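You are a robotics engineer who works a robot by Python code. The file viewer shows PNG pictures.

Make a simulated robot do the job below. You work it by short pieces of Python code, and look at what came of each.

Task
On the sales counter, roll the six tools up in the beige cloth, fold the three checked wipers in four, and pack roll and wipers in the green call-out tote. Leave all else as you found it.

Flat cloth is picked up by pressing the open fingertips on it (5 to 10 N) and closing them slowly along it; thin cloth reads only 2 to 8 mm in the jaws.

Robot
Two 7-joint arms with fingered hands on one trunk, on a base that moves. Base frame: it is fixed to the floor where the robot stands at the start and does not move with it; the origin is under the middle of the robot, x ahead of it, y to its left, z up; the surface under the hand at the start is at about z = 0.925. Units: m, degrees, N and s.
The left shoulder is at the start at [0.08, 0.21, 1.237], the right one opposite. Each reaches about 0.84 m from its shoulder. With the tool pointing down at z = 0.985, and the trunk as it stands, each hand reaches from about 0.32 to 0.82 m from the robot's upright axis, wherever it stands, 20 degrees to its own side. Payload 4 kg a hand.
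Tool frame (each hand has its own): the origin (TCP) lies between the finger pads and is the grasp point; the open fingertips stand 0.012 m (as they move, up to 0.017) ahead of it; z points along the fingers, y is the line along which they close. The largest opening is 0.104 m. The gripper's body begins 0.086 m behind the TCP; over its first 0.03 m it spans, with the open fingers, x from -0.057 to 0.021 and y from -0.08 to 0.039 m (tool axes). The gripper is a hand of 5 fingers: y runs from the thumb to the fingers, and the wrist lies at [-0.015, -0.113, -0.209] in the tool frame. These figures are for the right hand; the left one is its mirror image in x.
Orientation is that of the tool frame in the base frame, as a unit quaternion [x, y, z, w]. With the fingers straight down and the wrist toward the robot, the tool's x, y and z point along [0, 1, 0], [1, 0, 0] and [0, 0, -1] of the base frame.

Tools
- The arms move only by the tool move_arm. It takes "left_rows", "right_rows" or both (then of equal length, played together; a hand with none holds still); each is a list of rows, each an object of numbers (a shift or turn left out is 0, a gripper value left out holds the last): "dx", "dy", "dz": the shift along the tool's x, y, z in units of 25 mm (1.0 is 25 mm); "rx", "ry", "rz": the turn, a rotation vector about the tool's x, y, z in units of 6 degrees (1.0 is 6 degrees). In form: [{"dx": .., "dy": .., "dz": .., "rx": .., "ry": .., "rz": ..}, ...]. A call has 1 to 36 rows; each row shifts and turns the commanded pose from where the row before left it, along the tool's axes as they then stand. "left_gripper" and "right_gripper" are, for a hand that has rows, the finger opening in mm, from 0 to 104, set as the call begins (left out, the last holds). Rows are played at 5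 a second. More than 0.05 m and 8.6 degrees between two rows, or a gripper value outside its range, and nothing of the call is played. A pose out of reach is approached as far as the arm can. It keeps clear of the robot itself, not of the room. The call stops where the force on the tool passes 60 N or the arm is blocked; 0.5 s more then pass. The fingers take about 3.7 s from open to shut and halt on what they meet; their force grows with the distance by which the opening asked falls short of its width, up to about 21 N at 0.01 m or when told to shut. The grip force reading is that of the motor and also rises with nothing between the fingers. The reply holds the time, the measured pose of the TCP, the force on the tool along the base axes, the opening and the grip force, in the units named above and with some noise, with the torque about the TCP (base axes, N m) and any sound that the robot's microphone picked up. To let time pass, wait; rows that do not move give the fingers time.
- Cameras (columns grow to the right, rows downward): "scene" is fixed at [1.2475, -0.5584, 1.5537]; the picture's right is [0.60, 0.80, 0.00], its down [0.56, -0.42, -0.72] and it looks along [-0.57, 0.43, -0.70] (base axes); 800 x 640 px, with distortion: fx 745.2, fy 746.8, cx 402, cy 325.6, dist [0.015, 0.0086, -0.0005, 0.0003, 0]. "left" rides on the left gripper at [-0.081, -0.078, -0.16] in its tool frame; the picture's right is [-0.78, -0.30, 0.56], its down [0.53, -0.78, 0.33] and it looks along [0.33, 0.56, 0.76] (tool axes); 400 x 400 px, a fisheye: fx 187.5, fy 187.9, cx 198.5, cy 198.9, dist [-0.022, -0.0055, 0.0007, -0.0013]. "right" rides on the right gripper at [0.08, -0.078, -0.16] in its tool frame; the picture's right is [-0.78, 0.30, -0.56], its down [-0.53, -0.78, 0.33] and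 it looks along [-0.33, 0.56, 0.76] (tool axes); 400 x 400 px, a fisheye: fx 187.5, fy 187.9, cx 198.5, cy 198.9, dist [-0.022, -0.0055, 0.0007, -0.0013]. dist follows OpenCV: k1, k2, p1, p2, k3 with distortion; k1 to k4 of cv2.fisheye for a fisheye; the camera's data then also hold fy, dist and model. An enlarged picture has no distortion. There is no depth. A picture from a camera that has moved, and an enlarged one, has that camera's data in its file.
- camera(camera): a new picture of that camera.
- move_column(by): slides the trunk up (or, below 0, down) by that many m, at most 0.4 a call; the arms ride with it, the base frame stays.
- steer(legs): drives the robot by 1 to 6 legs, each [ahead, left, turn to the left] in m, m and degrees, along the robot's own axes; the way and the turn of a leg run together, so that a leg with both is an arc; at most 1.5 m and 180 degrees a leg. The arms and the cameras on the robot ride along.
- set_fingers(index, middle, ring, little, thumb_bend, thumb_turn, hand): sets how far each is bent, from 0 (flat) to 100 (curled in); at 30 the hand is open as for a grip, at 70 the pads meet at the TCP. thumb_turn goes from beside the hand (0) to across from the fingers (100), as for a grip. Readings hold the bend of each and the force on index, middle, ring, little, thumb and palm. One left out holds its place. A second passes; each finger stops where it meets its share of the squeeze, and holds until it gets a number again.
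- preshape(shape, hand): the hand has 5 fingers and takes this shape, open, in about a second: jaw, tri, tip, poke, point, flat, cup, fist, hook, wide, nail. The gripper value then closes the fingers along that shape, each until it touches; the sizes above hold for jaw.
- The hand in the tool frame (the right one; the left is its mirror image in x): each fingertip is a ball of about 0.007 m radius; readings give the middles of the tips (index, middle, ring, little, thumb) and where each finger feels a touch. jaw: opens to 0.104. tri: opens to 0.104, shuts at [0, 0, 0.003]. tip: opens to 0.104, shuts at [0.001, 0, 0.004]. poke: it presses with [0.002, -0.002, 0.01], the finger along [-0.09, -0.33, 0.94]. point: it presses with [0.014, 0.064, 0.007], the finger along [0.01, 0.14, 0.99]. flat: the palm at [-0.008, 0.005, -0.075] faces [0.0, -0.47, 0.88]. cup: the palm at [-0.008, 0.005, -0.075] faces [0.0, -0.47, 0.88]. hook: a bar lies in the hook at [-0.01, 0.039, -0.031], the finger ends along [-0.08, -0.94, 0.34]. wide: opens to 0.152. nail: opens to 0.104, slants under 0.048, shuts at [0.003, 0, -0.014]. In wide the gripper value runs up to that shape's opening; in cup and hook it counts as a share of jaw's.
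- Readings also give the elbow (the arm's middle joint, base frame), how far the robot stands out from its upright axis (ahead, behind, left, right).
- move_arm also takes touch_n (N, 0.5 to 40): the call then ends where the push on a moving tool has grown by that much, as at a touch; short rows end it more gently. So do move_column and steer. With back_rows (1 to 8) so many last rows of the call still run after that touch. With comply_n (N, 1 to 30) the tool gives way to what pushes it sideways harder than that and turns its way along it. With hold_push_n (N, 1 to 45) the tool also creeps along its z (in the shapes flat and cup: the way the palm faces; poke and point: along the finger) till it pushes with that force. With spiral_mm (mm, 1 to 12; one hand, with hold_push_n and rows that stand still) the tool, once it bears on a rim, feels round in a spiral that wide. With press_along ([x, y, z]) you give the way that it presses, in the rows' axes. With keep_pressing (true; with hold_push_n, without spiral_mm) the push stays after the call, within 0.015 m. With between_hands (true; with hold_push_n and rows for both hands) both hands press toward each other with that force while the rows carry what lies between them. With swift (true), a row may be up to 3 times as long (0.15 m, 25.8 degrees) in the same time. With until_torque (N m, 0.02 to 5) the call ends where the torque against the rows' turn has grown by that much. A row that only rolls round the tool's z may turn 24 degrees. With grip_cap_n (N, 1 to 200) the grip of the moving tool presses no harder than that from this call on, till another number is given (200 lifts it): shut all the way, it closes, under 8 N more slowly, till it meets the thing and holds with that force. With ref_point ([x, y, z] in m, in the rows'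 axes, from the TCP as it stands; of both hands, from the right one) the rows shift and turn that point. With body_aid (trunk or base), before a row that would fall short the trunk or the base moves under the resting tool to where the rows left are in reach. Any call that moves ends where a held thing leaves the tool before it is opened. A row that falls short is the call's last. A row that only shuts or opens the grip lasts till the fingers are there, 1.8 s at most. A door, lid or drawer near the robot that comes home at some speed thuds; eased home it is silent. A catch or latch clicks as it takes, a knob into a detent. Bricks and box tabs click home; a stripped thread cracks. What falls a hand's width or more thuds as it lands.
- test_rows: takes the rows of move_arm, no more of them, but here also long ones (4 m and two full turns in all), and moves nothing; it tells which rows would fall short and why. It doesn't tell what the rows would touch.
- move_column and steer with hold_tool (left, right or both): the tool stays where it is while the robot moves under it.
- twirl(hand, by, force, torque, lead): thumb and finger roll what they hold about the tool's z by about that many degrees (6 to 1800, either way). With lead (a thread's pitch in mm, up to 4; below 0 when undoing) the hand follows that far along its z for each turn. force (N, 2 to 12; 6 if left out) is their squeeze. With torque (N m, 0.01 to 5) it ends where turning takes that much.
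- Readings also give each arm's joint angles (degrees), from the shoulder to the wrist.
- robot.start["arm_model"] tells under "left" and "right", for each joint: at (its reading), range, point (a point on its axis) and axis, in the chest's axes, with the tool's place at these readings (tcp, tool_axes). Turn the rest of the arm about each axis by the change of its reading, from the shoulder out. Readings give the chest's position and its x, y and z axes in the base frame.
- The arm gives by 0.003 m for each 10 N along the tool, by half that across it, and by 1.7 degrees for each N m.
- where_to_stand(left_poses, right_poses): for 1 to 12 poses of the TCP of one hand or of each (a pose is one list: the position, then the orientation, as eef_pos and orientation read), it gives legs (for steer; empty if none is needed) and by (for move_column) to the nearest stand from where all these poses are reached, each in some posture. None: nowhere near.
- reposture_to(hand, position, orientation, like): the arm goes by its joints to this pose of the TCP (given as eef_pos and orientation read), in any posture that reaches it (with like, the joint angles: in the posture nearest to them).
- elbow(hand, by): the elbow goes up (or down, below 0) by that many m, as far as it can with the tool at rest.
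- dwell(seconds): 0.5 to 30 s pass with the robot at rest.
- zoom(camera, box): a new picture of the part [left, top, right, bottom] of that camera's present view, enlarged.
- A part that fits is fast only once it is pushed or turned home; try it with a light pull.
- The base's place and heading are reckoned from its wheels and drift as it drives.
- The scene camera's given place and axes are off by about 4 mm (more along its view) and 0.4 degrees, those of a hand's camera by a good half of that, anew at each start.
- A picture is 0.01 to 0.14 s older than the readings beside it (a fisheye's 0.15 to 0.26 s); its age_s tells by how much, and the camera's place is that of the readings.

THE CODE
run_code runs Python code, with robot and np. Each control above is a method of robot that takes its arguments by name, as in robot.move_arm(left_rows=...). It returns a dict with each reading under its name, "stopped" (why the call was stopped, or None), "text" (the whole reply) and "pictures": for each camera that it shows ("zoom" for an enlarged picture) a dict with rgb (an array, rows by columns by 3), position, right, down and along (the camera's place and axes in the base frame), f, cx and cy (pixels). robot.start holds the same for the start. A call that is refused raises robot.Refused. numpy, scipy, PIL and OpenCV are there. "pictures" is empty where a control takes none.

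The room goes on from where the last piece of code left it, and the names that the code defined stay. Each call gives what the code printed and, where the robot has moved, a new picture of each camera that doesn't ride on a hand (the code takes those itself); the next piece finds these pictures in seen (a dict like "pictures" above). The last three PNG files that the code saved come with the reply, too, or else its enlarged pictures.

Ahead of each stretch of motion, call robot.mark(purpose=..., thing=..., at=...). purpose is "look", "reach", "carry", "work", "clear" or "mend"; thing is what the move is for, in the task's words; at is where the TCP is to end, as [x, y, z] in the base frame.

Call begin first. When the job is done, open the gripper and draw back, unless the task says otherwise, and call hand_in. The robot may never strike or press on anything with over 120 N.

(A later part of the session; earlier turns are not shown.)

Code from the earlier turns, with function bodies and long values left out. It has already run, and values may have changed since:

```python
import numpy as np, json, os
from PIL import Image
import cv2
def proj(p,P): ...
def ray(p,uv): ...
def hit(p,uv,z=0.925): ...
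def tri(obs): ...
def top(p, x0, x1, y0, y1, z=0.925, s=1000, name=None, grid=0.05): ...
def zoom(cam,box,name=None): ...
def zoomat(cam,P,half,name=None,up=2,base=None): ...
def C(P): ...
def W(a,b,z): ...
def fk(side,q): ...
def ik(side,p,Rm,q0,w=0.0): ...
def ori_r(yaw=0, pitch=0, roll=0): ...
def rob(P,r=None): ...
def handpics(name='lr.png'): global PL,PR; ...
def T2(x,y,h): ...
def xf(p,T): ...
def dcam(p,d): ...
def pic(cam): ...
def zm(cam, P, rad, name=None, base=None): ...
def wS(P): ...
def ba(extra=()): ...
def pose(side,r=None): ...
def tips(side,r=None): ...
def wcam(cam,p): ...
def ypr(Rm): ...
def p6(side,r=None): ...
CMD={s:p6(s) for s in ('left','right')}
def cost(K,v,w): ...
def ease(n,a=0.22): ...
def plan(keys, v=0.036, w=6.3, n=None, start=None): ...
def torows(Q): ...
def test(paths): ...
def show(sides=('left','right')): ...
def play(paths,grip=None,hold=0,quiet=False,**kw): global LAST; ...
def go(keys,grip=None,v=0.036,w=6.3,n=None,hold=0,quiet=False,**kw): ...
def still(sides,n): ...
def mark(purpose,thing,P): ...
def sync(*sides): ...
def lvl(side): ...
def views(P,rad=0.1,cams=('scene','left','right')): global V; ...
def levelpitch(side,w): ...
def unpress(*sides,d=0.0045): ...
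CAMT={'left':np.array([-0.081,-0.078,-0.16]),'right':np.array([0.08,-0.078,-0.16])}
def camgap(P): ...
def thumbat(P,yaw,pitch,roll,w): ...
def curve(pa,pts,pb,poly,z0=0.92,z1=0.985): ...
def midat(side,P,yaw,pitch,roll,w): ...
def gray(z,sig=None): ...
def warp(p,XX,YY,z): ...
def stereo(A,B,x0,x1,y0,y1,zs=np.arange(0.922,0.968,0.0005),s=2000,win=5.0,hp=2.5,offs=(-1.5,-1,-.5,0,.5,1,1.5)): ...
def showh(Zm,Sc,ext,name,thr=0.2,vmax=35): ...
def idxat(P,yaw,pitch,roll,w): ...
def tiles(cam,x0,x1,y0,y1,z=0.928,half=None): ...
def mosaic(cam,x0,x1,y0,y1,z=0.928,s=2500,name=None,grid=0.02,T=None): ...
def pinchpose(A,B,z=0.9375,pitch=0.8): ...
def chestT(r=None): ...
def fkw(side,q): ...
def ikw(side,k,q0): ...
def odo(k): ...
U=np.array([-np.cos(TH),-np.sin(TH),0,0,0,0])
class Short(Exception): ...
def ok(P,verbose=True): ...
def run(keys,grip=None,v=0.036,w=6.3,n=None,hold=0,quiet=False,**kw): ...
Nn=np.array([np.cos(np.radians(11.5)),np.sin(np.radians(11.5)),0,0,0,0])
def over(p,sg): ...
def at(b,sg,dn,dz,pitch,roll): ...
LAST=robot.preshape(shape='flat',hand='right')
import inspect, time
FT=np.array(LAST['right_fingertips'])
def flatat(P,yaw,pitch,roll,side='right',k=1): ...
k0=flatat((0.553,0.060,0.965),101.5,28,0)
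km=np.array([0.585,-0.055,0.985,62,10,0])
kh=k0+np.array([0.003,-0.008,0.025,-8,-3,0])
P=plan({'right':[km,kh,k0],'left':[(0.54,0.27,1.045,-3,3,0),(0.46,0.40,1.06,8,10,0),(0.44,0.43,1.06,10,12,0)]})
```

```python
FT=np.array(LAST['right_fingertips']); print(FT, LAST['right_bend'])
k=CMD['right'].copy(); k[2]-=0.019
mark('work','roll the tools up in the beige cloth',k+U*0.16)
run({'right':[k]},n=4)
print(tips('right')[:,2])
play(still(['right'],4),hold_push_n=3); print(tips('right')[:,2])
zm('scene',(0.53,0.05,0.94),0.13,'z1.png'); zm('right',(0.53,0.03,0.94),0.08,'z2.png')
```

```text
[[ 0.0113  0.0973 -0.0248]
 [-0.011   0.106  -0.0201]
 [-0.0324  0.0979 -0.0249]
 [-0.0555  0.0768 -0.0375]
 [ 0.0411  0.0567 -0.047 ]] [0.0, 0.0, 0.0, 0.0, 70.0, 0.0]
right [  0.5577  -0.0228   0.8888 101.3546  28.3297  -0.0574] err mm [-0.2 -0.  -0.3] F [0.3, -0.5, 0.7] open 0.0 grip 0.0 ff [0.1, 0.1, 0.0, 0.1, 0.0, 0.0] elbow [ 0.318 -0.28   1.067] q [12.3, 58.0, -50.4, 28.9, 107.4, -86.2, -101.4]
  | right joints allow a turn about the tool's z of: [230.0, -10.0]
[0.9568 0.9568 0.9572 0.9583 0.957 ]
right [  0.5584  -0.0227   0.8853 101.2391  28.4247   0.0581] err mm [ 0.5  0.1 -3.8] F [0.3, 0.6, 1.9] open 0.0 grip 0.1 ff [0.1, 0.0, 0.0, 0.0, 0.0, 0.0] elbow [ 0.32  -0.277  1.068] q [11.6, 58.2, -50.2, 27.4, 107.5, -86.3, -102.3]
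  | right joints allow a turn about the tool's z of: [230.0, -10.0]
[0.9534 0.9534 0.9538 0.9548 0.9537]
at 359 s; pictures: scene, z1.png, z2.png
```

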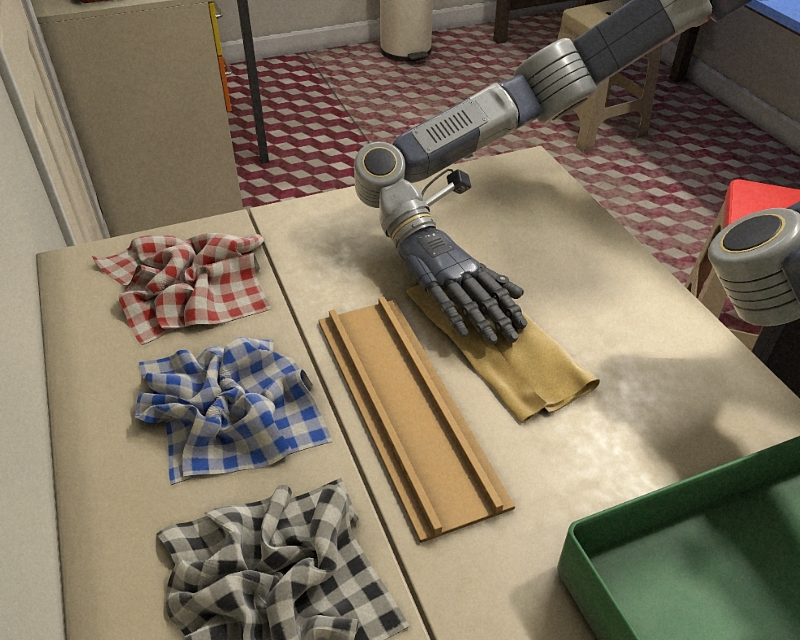

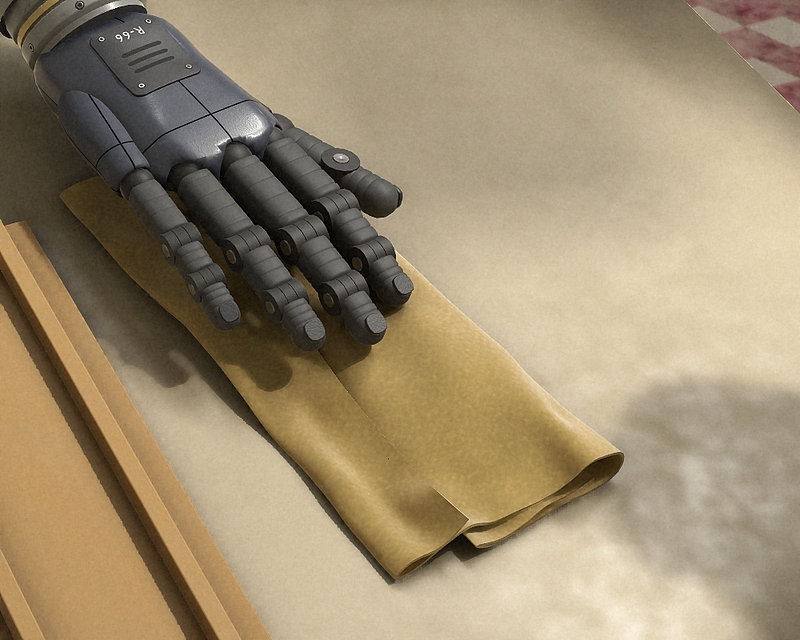

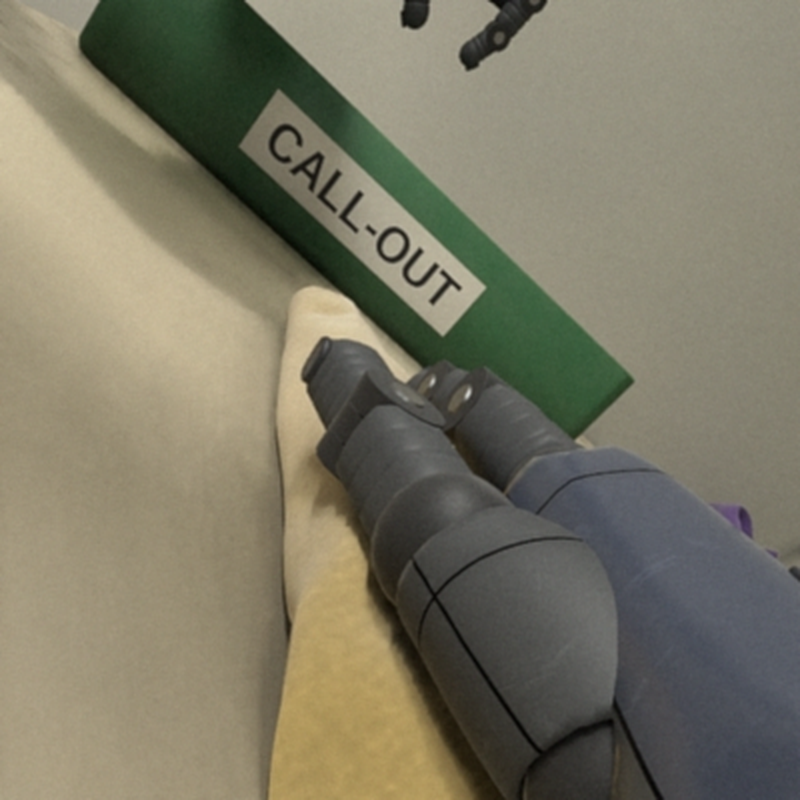

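```python
CMD['right'][2]=p6('right')[2]
k=CMD['right']+U*0.08
go({'right':[k]},n=14,hold_push_n=3.5); print(tips('right'))
zm('scene',(0.50,0.05,0.94),0.13,'z1.png'); zm('right',(0.48,0.03,0.94),0.08,'z2.png'); zm('left',(0.50,0.1,0.94),0.08,'z3.png');
```

```text
resync right wanted [  0.4792  -0.0374   0.8853 101.5     28.       0.    ]
right [  0.4795  -0.0362   0.876  101.2375  28.5817   0.0642] err mm [0. 0. 0.] F [1.2, -0.9, 2.6] open 0.0959 grip 0.1 ff [0.0, 0.0, 0.0, 0.1, 0.0, 0.0] elbow [ 0.244 -0.319  1.008] q [28.1, 42.6, -54.2, 57.6, 99.1, -85.0, -91.6]
  | right joints allow a turn about the tool's z of: [240.0, -90.0]
[[ 0.455   0.0331  0.9454]
 [ 0.4729  0.0488  0.9449]
 [ 0.4969  0.0427  0.9447]
 [ 0.5243  0.0232  0.9456]
 [ 0.4339 -0.0175  0.9444]]
at 366 s; pictures: scene, z1.png, z2.png, z3.png
```

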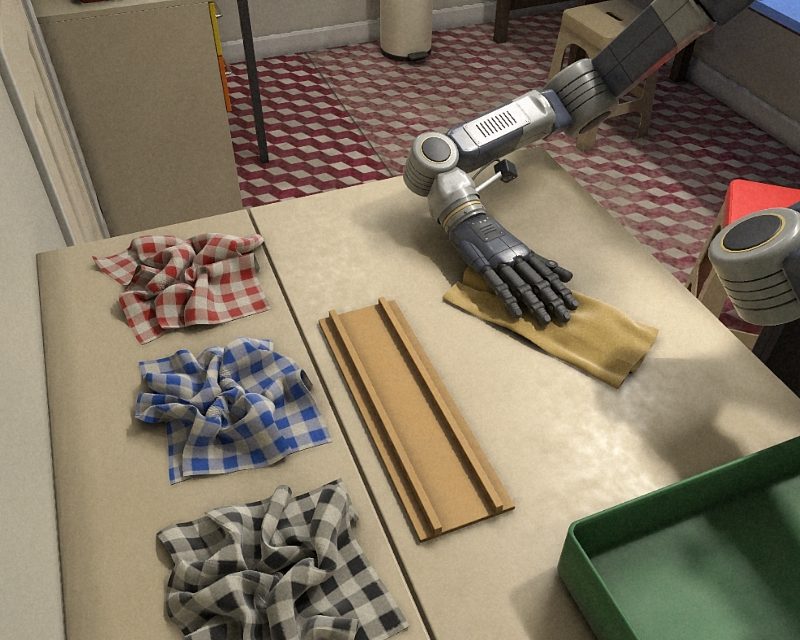

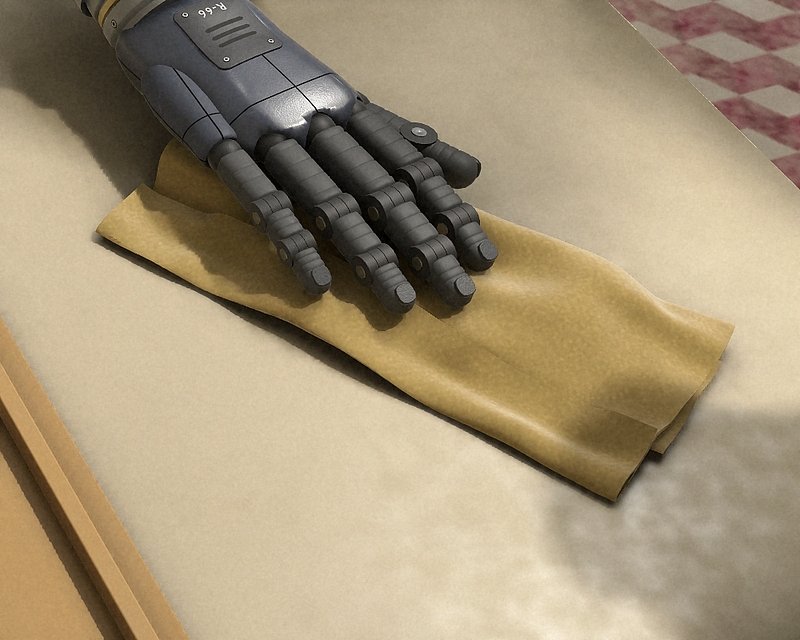

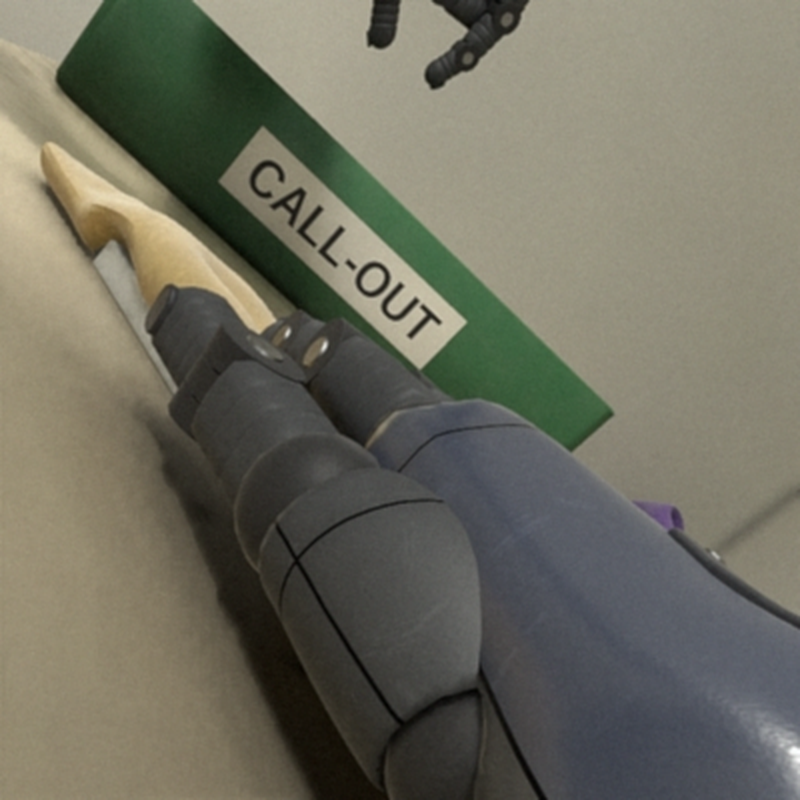

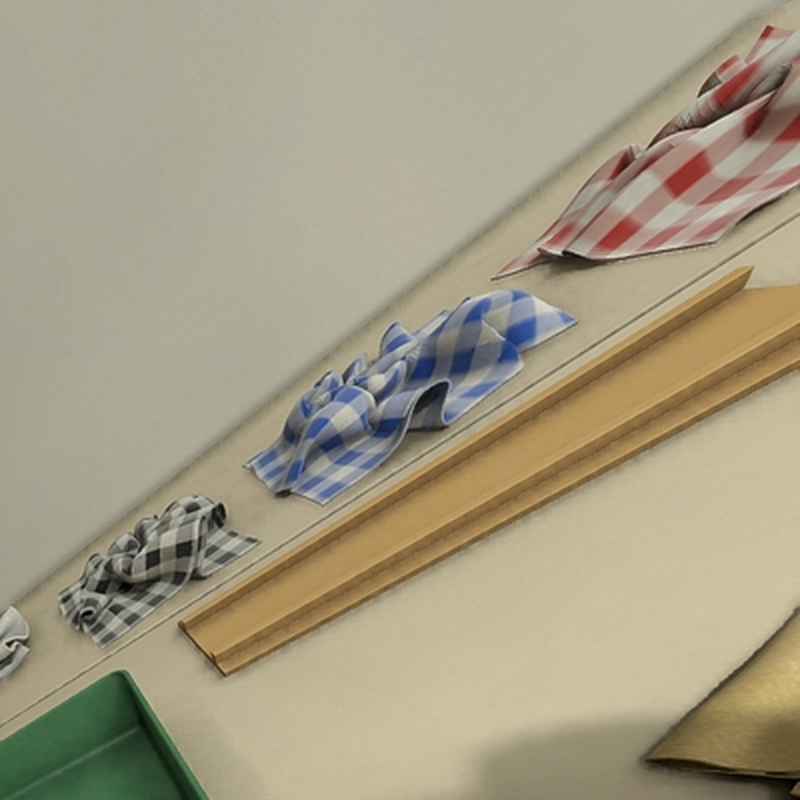

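```python
p=pic('right'); Image.fromarray(p['rgb']).resize((1000,1000),Image.LANCZOS).save('r.png')
z=zm('right',(0.44,0.05,0.93),0.035,'z2.png')
mosaic('scene',0.34,0.62,-0.16,0.18,z=0.935,s=2500,name='m.png');
```

```text
at 366 s; pictures: r.png, z2.png, m.png
```

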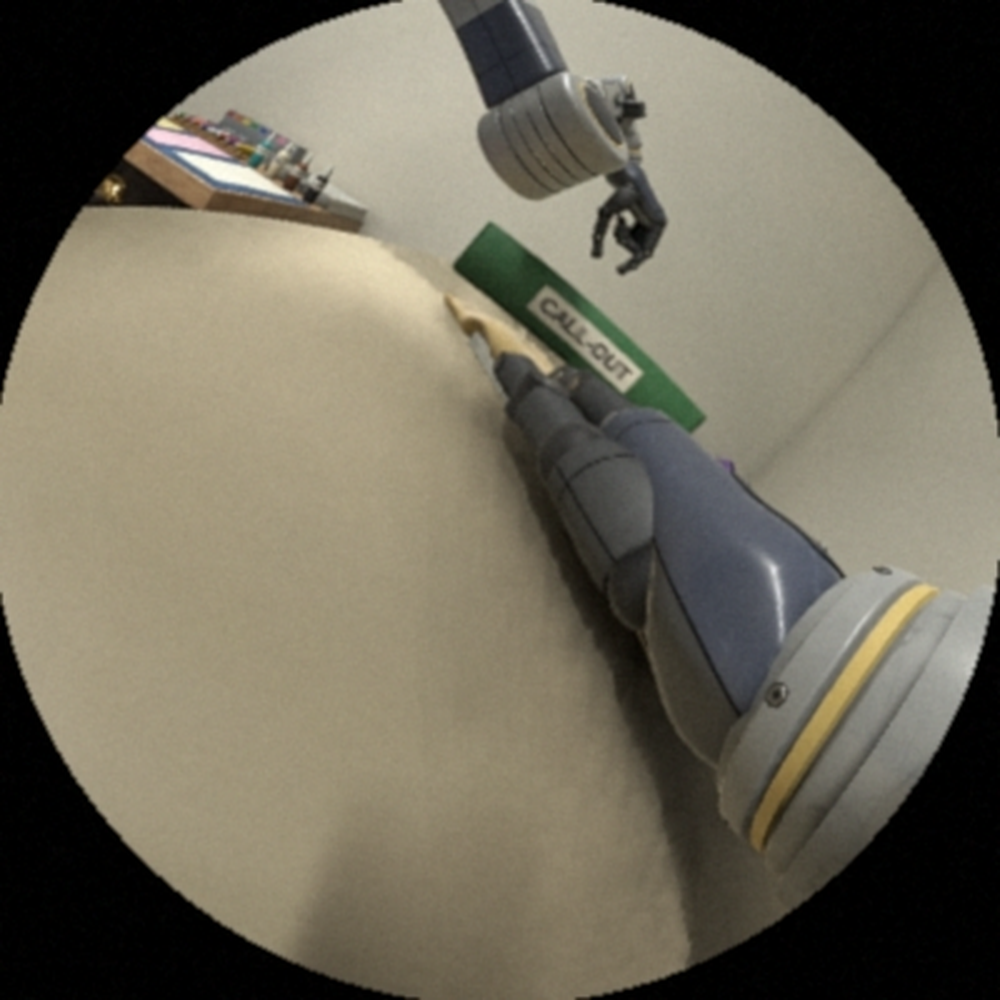

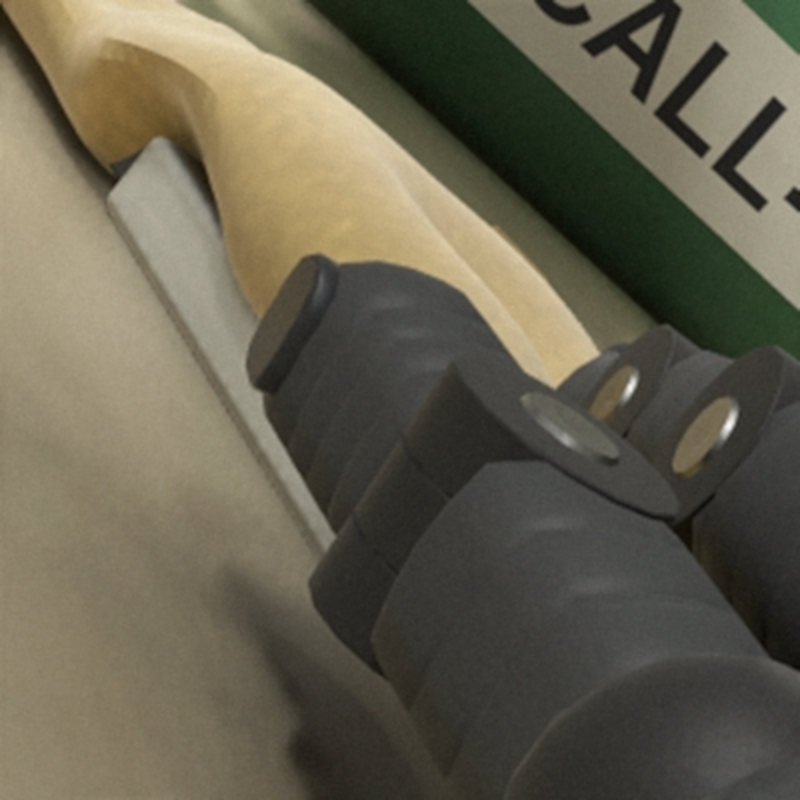

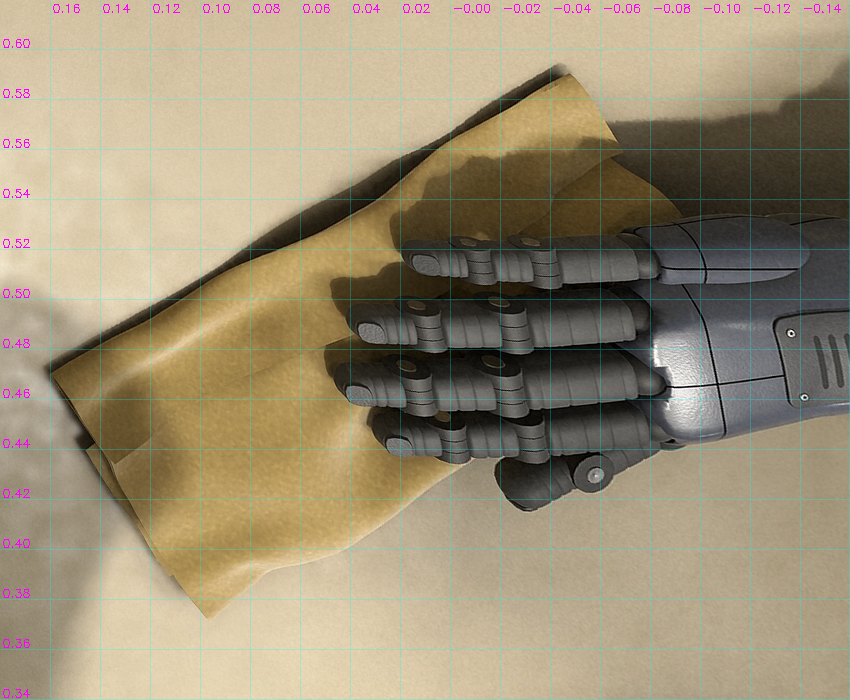

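```python
c=CMD['right'].copy()
k1=c+np.array([0,0,0.03,-2,-1,0]); k2=np.array([0.43,-0.04,0.965,70,14,0]); k3=np.array([0.40,-0.045,1.0,32,5,0])
P=plan({'right':[k1,k2,k3]}); print(ok(P),[round(float((k[:3]+FT@ori_r(*k[3:]).T)[:,2].min()),3) for k in P['right']])
mark('mend','tool that came out of the roll',k3)
play(P)
LAST=robot.preshape(shape='tip',hand='right'); show(['right'])
mosaic('scene',0.34,0.62,-0.16,0.18,z=0.935,s=2500,name='m.png')
zm('right',(0.45,0.0,0.935),0.08,'z2.png'); zm('scene',(0.47,0.03,0.94),0.13,'z1.png');
```

```text
True [0.944, 0.955, 0.973, 0.986, 0.995, 1.001, 1.005, 1.009, 1.013, 1.017, 1.021, 1.024, 1.026, 1.028, 1.029, 1.029]
right [ 0.3985 -0.0444  0.9997 32.0481  5.0232 -0.5169] err mm [-1.5  0.6 -0.3] F [0.2, -0.8, 1.7] open 0.0 grip 0.0 ff [0.1, 0.0, 0.1, 0.0, 0.1, 0.0] elbow [ 0.205 -0.316  0.983] q [33.3, 34.1, -65.5, 127.0, 24.6, -94.9, 20.7]
  | right joints allow a turn about the tool's z of: [30.0, -220.0]
right [ 0.3992 -0.044   0.9993 32.0516  4.893  -0.6136] err mm [-0.8  1.  -0.7] F [-0.3, 0.1, 1.5] open 0.0994 grip 0.1 ff [0.0, 0.1, 0.0, 0.1, 0.0, 0.0] elbow [ 0.205 -0.316  0.984] q [33.2, 34.2, -65.5, 126.8, 24.6, -94.8, 20.7]
at 371 s; pictures: scene, m.png, z2.png, z1.png
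```

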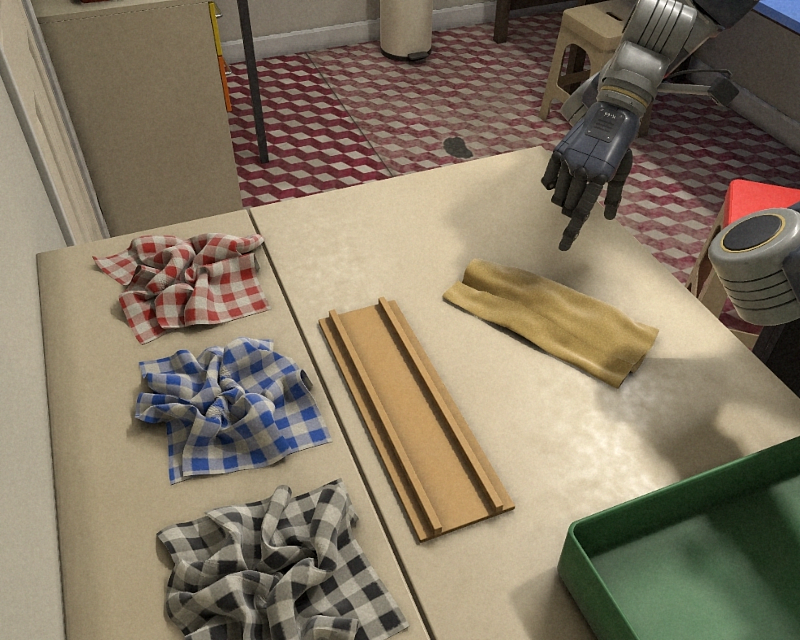

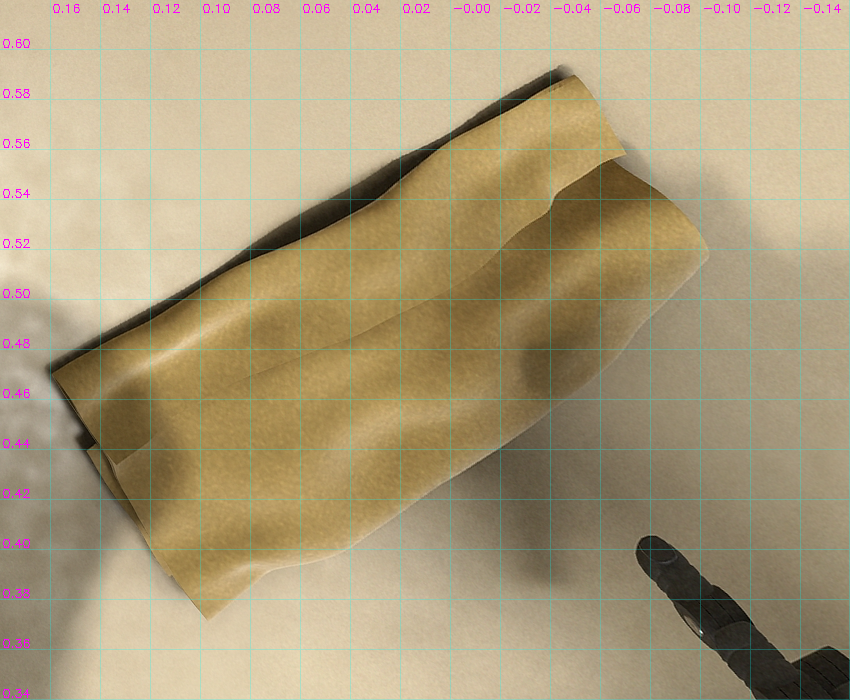

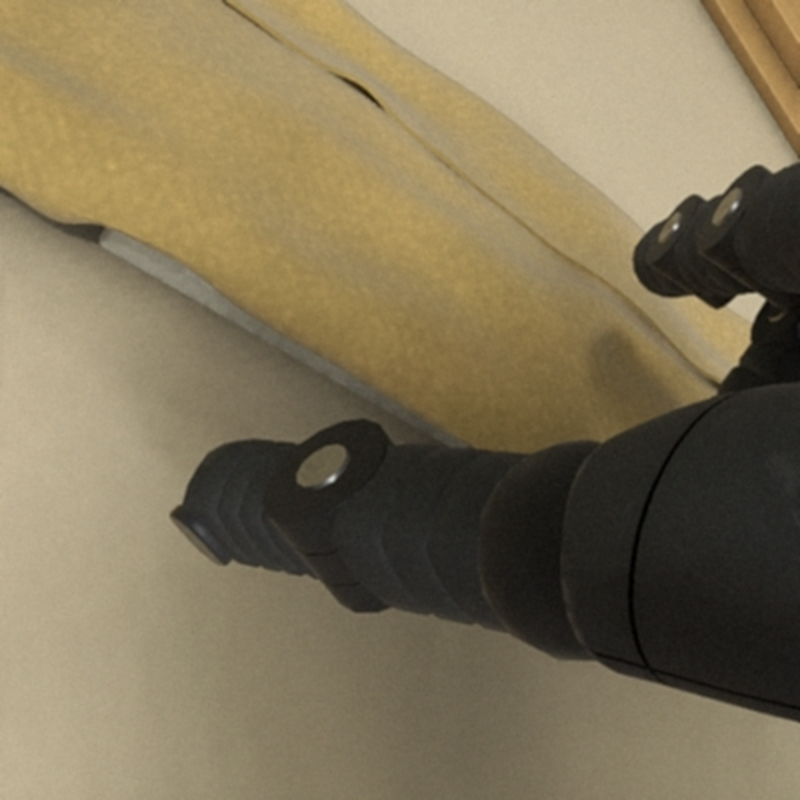

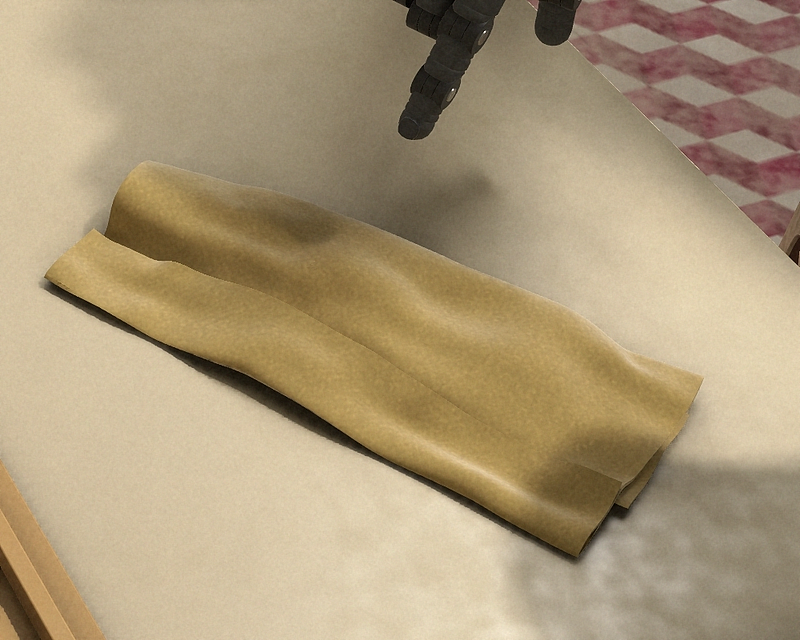

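```python
import os
print(sorted([(round(os.path.getmtime(f)-time.time()),f) for f in os.listdir('.')]))
st=robot.start['pictures']['scene']['rgb']; Image.fromarray(st[250:600,300:750]).resize((1125,875),Image.LANCZOS).save('st.png')
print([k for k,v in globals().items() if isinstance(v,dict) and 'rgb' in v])
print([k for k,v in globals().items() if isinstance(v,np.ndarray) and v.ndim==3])
```

```text
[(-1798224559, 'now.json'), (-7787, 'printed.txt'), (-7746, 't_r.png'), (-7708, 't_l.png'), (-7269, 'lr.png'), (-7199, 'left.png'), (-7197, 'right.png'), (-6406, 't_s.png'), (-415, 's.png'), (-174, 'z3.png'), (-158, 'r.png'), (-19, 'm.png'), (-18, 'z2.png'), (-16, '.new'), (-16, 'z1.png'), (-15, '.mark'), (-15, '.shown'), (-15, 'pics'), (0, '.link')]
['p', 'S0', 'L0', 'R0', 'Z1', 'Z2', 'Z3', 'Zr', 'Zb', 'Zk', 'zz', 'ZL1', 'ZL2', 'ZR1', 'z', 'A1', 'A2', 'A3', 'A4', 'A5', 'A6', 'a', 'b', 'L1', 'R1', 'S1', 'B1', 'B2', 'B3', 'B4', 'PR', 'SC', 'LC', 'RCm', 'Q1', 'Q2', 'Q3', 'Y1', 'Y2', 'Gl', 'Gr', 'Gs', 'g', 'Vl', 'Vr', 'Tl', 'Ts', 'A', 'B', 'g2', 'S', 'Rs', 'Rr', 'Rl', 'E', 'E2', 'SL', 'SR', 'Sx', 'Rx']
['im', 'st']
at 371 s; pictures: st.png
```

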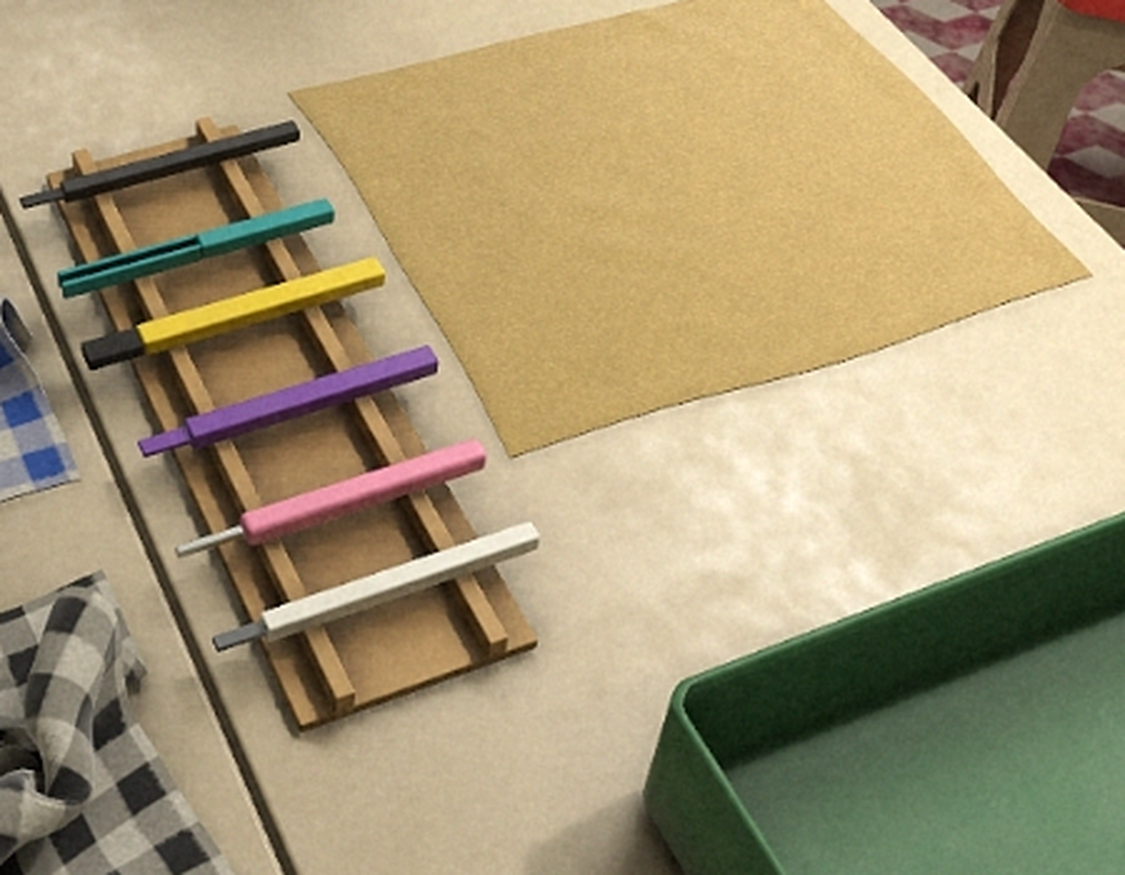

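```python
ims=[]
for n_ in ['Gs','Ts','g2','S','Rs','E','E2','SL','Sx']:
    im_=Image.fromarray(globals()[n_]['rgb']).resize((500,400)); a_=np.array(im_); cv2.putText(a_,n_,(5,20),0,0.7,(255,0,255),2); ims.append(a_)
Image.fromarray(np.vstack([np.hstack(ims[i:i+3]) for i in (0,3,6)])).save('hist.png')
p=pic('scene')
for uv in [(288,93),(511,456),(1091,275)]:
    print(hit(p,(300+uv[0]/2.5-0.3,250+uv[1]/2.5-0.3),0.926))
```

```text
[ 0.6108 -0.0879  0.926 ]
[0.6101 0.1621 0.926 ]
[0.3117 0.1639 0.926 ]
at 371 s; pictures: hist.png
```

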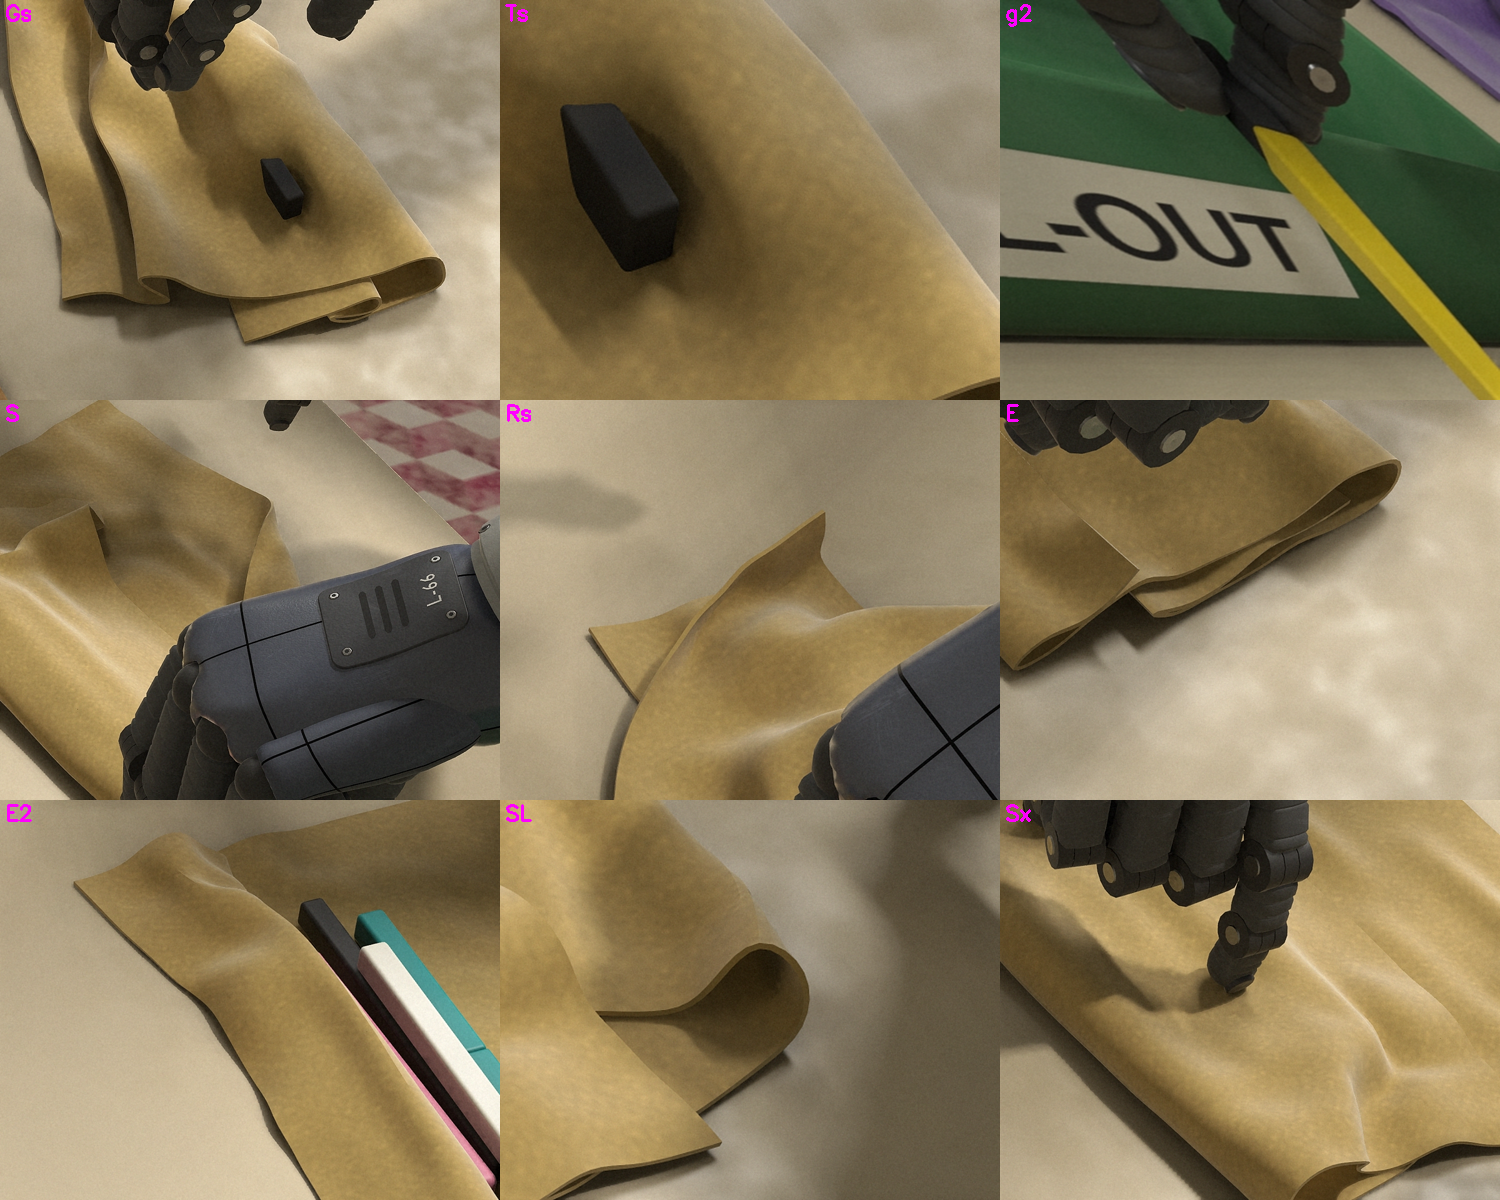

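```python
Lp=np.array([0.413,0.104]); Rp=np.array([0.524,-0.062])
kl=np.r_[Lp,0.962,22,0.8,0]; kr=np.r_[Rp,0.975,37,0.8,0]
P=plan({'left':[(0.42,0.26,1.03,15,6,0),kl+[0,0.012,0.02,0,0,0],kl],'right':[(0.47,-0.06,1.005,35,3,0),kr+[-0.004,0,0.012,0,0,0],kr]})
print(camgap(P),ok(P))
mark('mend','beige cloth roll',kr)
play(P,grip={'left':24,'right':24})
print(tips('left')[[0,4]],tips('right')[[0,4]])
views((0.47,0.02,0.935),0.08)
zm('left',np.r_[Lp,0.93],0.06,'z2.png'); zm('right',np.r_[Rp,0.94],0.06,'z3.png');
```

```text
[0.366 0.356 0.333 0.301 0.268 0.235 0.202 0.166 0.13  0.098 0.075 0.066 0.064] True
left [ 0.4115  0.1034  0.9624 21.8653  0.478   0.3162] err mm [-1.5 -0.6  0.4] F [1.0, 1.0, 0.8] open 0.0249 grip 0.0 ff [0.0, 0.0, 0.0, 0.0, 0.1, 0.1] elbow [0.061 0.04  0.988] q [-90.0, 35.3, 71.8, 120.6, -52.2, -88.5, 13.6]
right [ 0.5231 -0.0616  0.9743 36.6652  0.6328 -0.3539] err mm [-0.9  0.4 -0.7] F [-0.1, 0.0, 0.6] open 0.0231 grip 0.1 ff [0.0, 0.0, 0.1, 0.0, 0.0, 0.0] elbow [ 0.26  -0.325  1.024] q [27.5, 47.0, -56.0, 97.1, 39.8, -81.9, 5.5]
  | left joints allow a turn about the tool's z of: [70.0, -170.0]
  | right joints allow a turn about the tool's z of: [70.0, -170.0]
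[[0.4285 0.1101 0.959 ]
 [0.3928 0.0962 0.9589]] [[ 0.537  -0.0506  0.9703]
 [ 0.5073 -0.0736  0.9707]]
at 374 s; pictures: scene, z1.png, z2.png, z3.png
```

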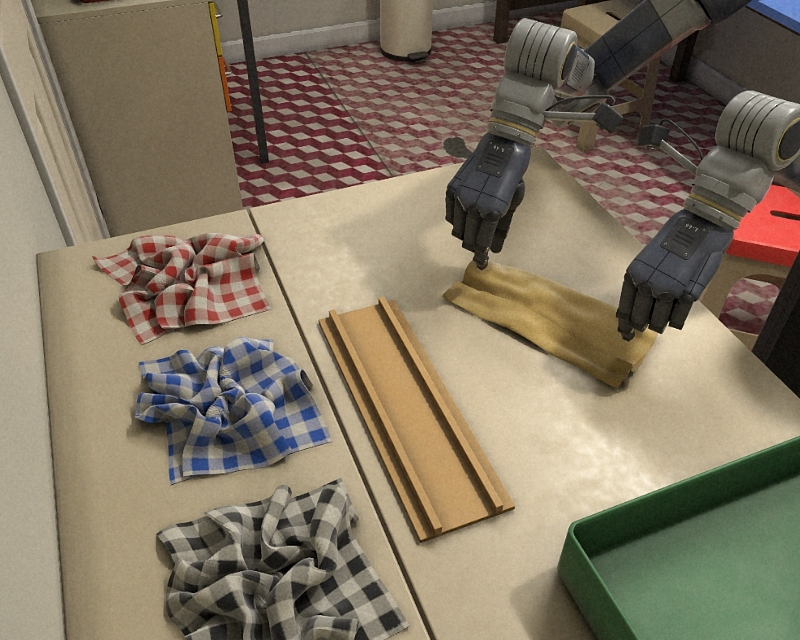

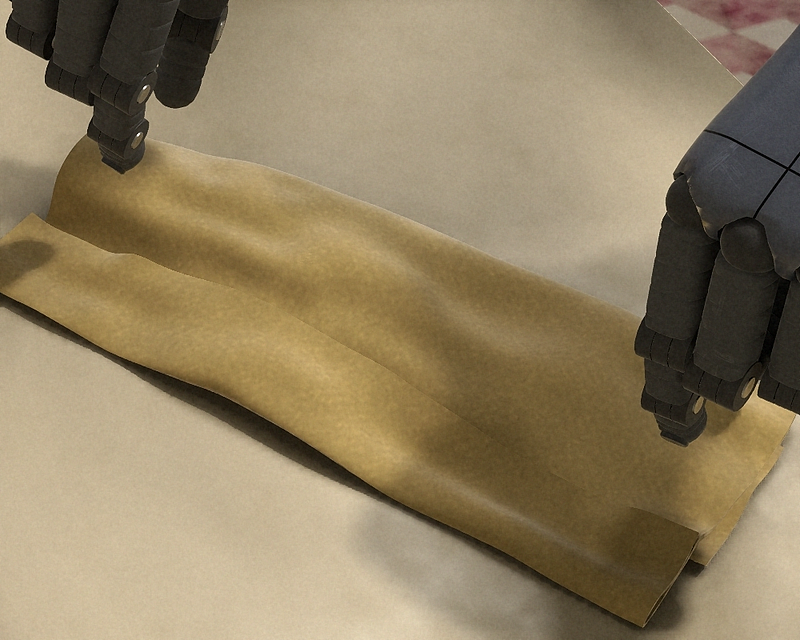

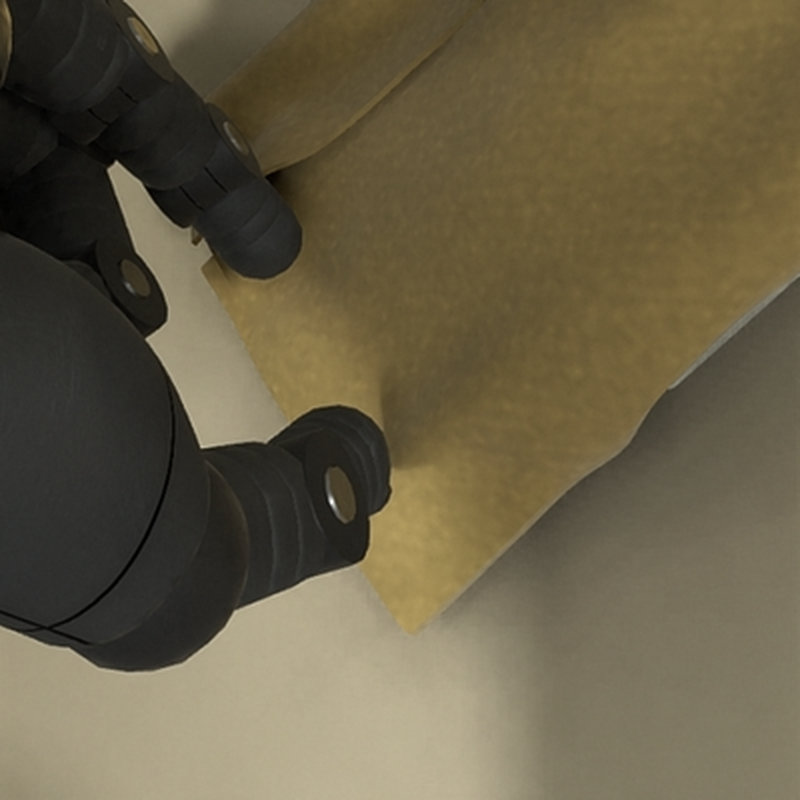

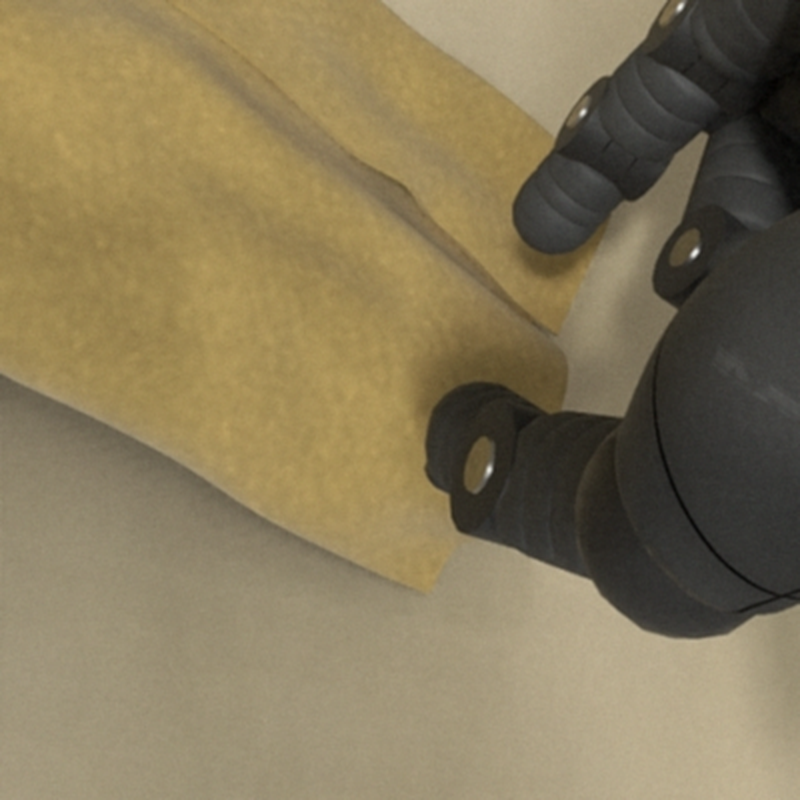

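```python
Zl=zm('left',np.r_[Lp,0.93],0.06); Zr_=zm('right',np.r_[Rp,0.94],0.06)
print('L front corner',hit(Zl,(415,633),0.932),'L edge',hit(Zl,(205,268),0.93),'white body end',hit(Zl,(670,390),0.926),hit(Zl,(800,278),0.926))
print('R front corner',hit(Zr_,(430,592),0.932),'R hem corner',hit(Zr_,(557,335),0.94),'R front',hit(Zr_,(0,378),0.935))
```

```text
L front corner [0.3708 0.0977 0.932 ] L edge [0.4349 0.1413 0.93  ] white body end [0.4047 0.057  0.926 ] [0.4189 0.0364 0.926 ]
R front corner [ 0.5101 -0.0966  0.932 ] R hem corner [ 0.5504 -0.0707  0.94  ] R front [ 0.4633 -0.035   0.935 ]
at 374 s; pictures: 1188_zoom.png, 1190_zoom.png
```

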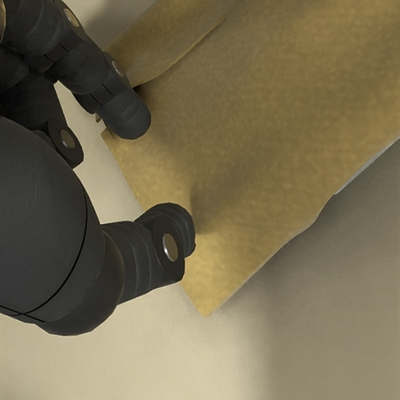

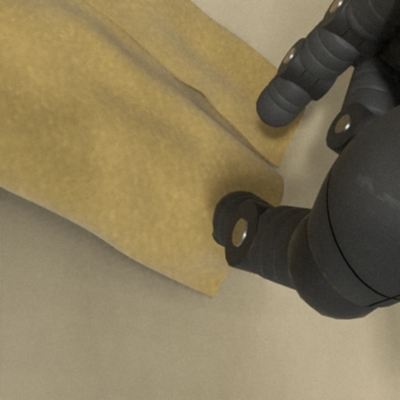

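```python
Lp=np.array([0.409,0.108]); Rp=np.array([0.525,-0.062])
kl=np.r_[Lp,0.9405,27,0.8,0]; kr=np.r_[Rp,0.9405,37,0.8,0]
d0=Lp-Rp; D=np.linalg.norm(d0); a0=np.degrees(np.arctan2(-d0[0],d0[1])); c0=(Lp+Rp)/2; c1=np.array([0.556,0.040])
print(D,a0)
def pair(c,a,D,z,dl=0,dr=0,pitch=0.8):
    e=np.array([-np.sin(np.radians(a)),np.cos(np.radians(a))])
    return np.r_[c+e*D/2,z,a+dl,pitch,0],np.r_[c-e*D/2,z,a+dr,pitch,0]
ks=[pair(c0+(c1-c0)*t,a0*(1-t),D,0.9405,27-a0,37-a0) for t in (1/3,2/3,1)]
P0=plan({'left':[kl],'right':[kr]},n=5)
P1=plan({'left':[k[0] for k in ks],'right':[k[1] for k in ks]},n=14,start={'left':kl,'right':kr})
print(camgap(P1), ok({s:np.vstack([P0[s],P1[s][1:]]) for s in P0}))
mark('mend','beige cloth roll',ks[-1][1])
play(P0,quiet=True); play(still(['left','right'],3),hold_push_n=3)
play(P1,hold_push_n=3)
views((0.5,0.03,0.935),0.085)
```

```text
0.20580573364218988 34.30778784471598
[0.06  0.06  0.06  0.06  0.06  0.06  0.06  0.059 0.06  0.06  0.06  0.06  0.06  0.06  0.06 ] True
left [ 0.4079  0.1071  0.9406 27.1591  0.7081  0.1558] err mm [-1.1 -0.9  0.1] F [-0.9, -0.3, 2.4] open 0.0249 grip 0.0 ff [0.0, 0.0, 0.0, 0.0, 0.1, 0.0] elbow [0.048 0.055 0.979] q [-94.7, 31.9, 75.9, 118.7, -53.2, -86.9, 23.1]
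right [ 0.524  -0.0621  0.9398 36.6652  0.6328 -0.3539] err mm [-1.  -0.1 -0.7] F [-0.4, -0.1, 3.5] open 0.0233 grip 0.2 ff [0.0, 0.0, 0.0, 0.0, 0.0, 0.0] elbow [ 0.241 -0.321  1.008] q [28.9, 42.5, -58.1, 95.2, 36.9, -77.4, 2.8]
  | left joints allow a turn about the tool's z of: [90.0, -170.0]
  | right joints allow a turn about the tool's z of: [140.0, -160.0]
left [ 0.554   0.1423  0.9395 -7.1589  0.7411 -0.2046] err mm [-2.  -0.6 -1. ] F [0.2, 2.8, 2.7] open 0.0246 grip 0.1 ff [0.0, 0.0, 0.0, 0.0, 0.0, 0.0] elbow [0.201 0.047 1.013] q [-47.9, 43.7, 61.7, 96.2, -22.3, -81.1, -29.4]
right [ 0.5553 -0.0627  0.9399  2.7021  0.7579 -0.6094] err mm [-0.7  0.2 -0.6] F [-1.2, 0.5, 2.0] open 0.0235 grip 0.1 ff [0.0, 0.0, 0.0, 0.0, 0.0, 0.1] elbow [ 0.265 -0.284  1.01 ] q [16.4, 43.3, -54.6, 91.2, 12.0, -85.9, 39.3]
  | left joints allow a turn about the tool's z of: [80.0, -170.0]
  | right joints allow a turn about the tool's z of: [60.0, -150.0]
at 381 s; pictures: scene, z1.png, z2.png, z3.png
```

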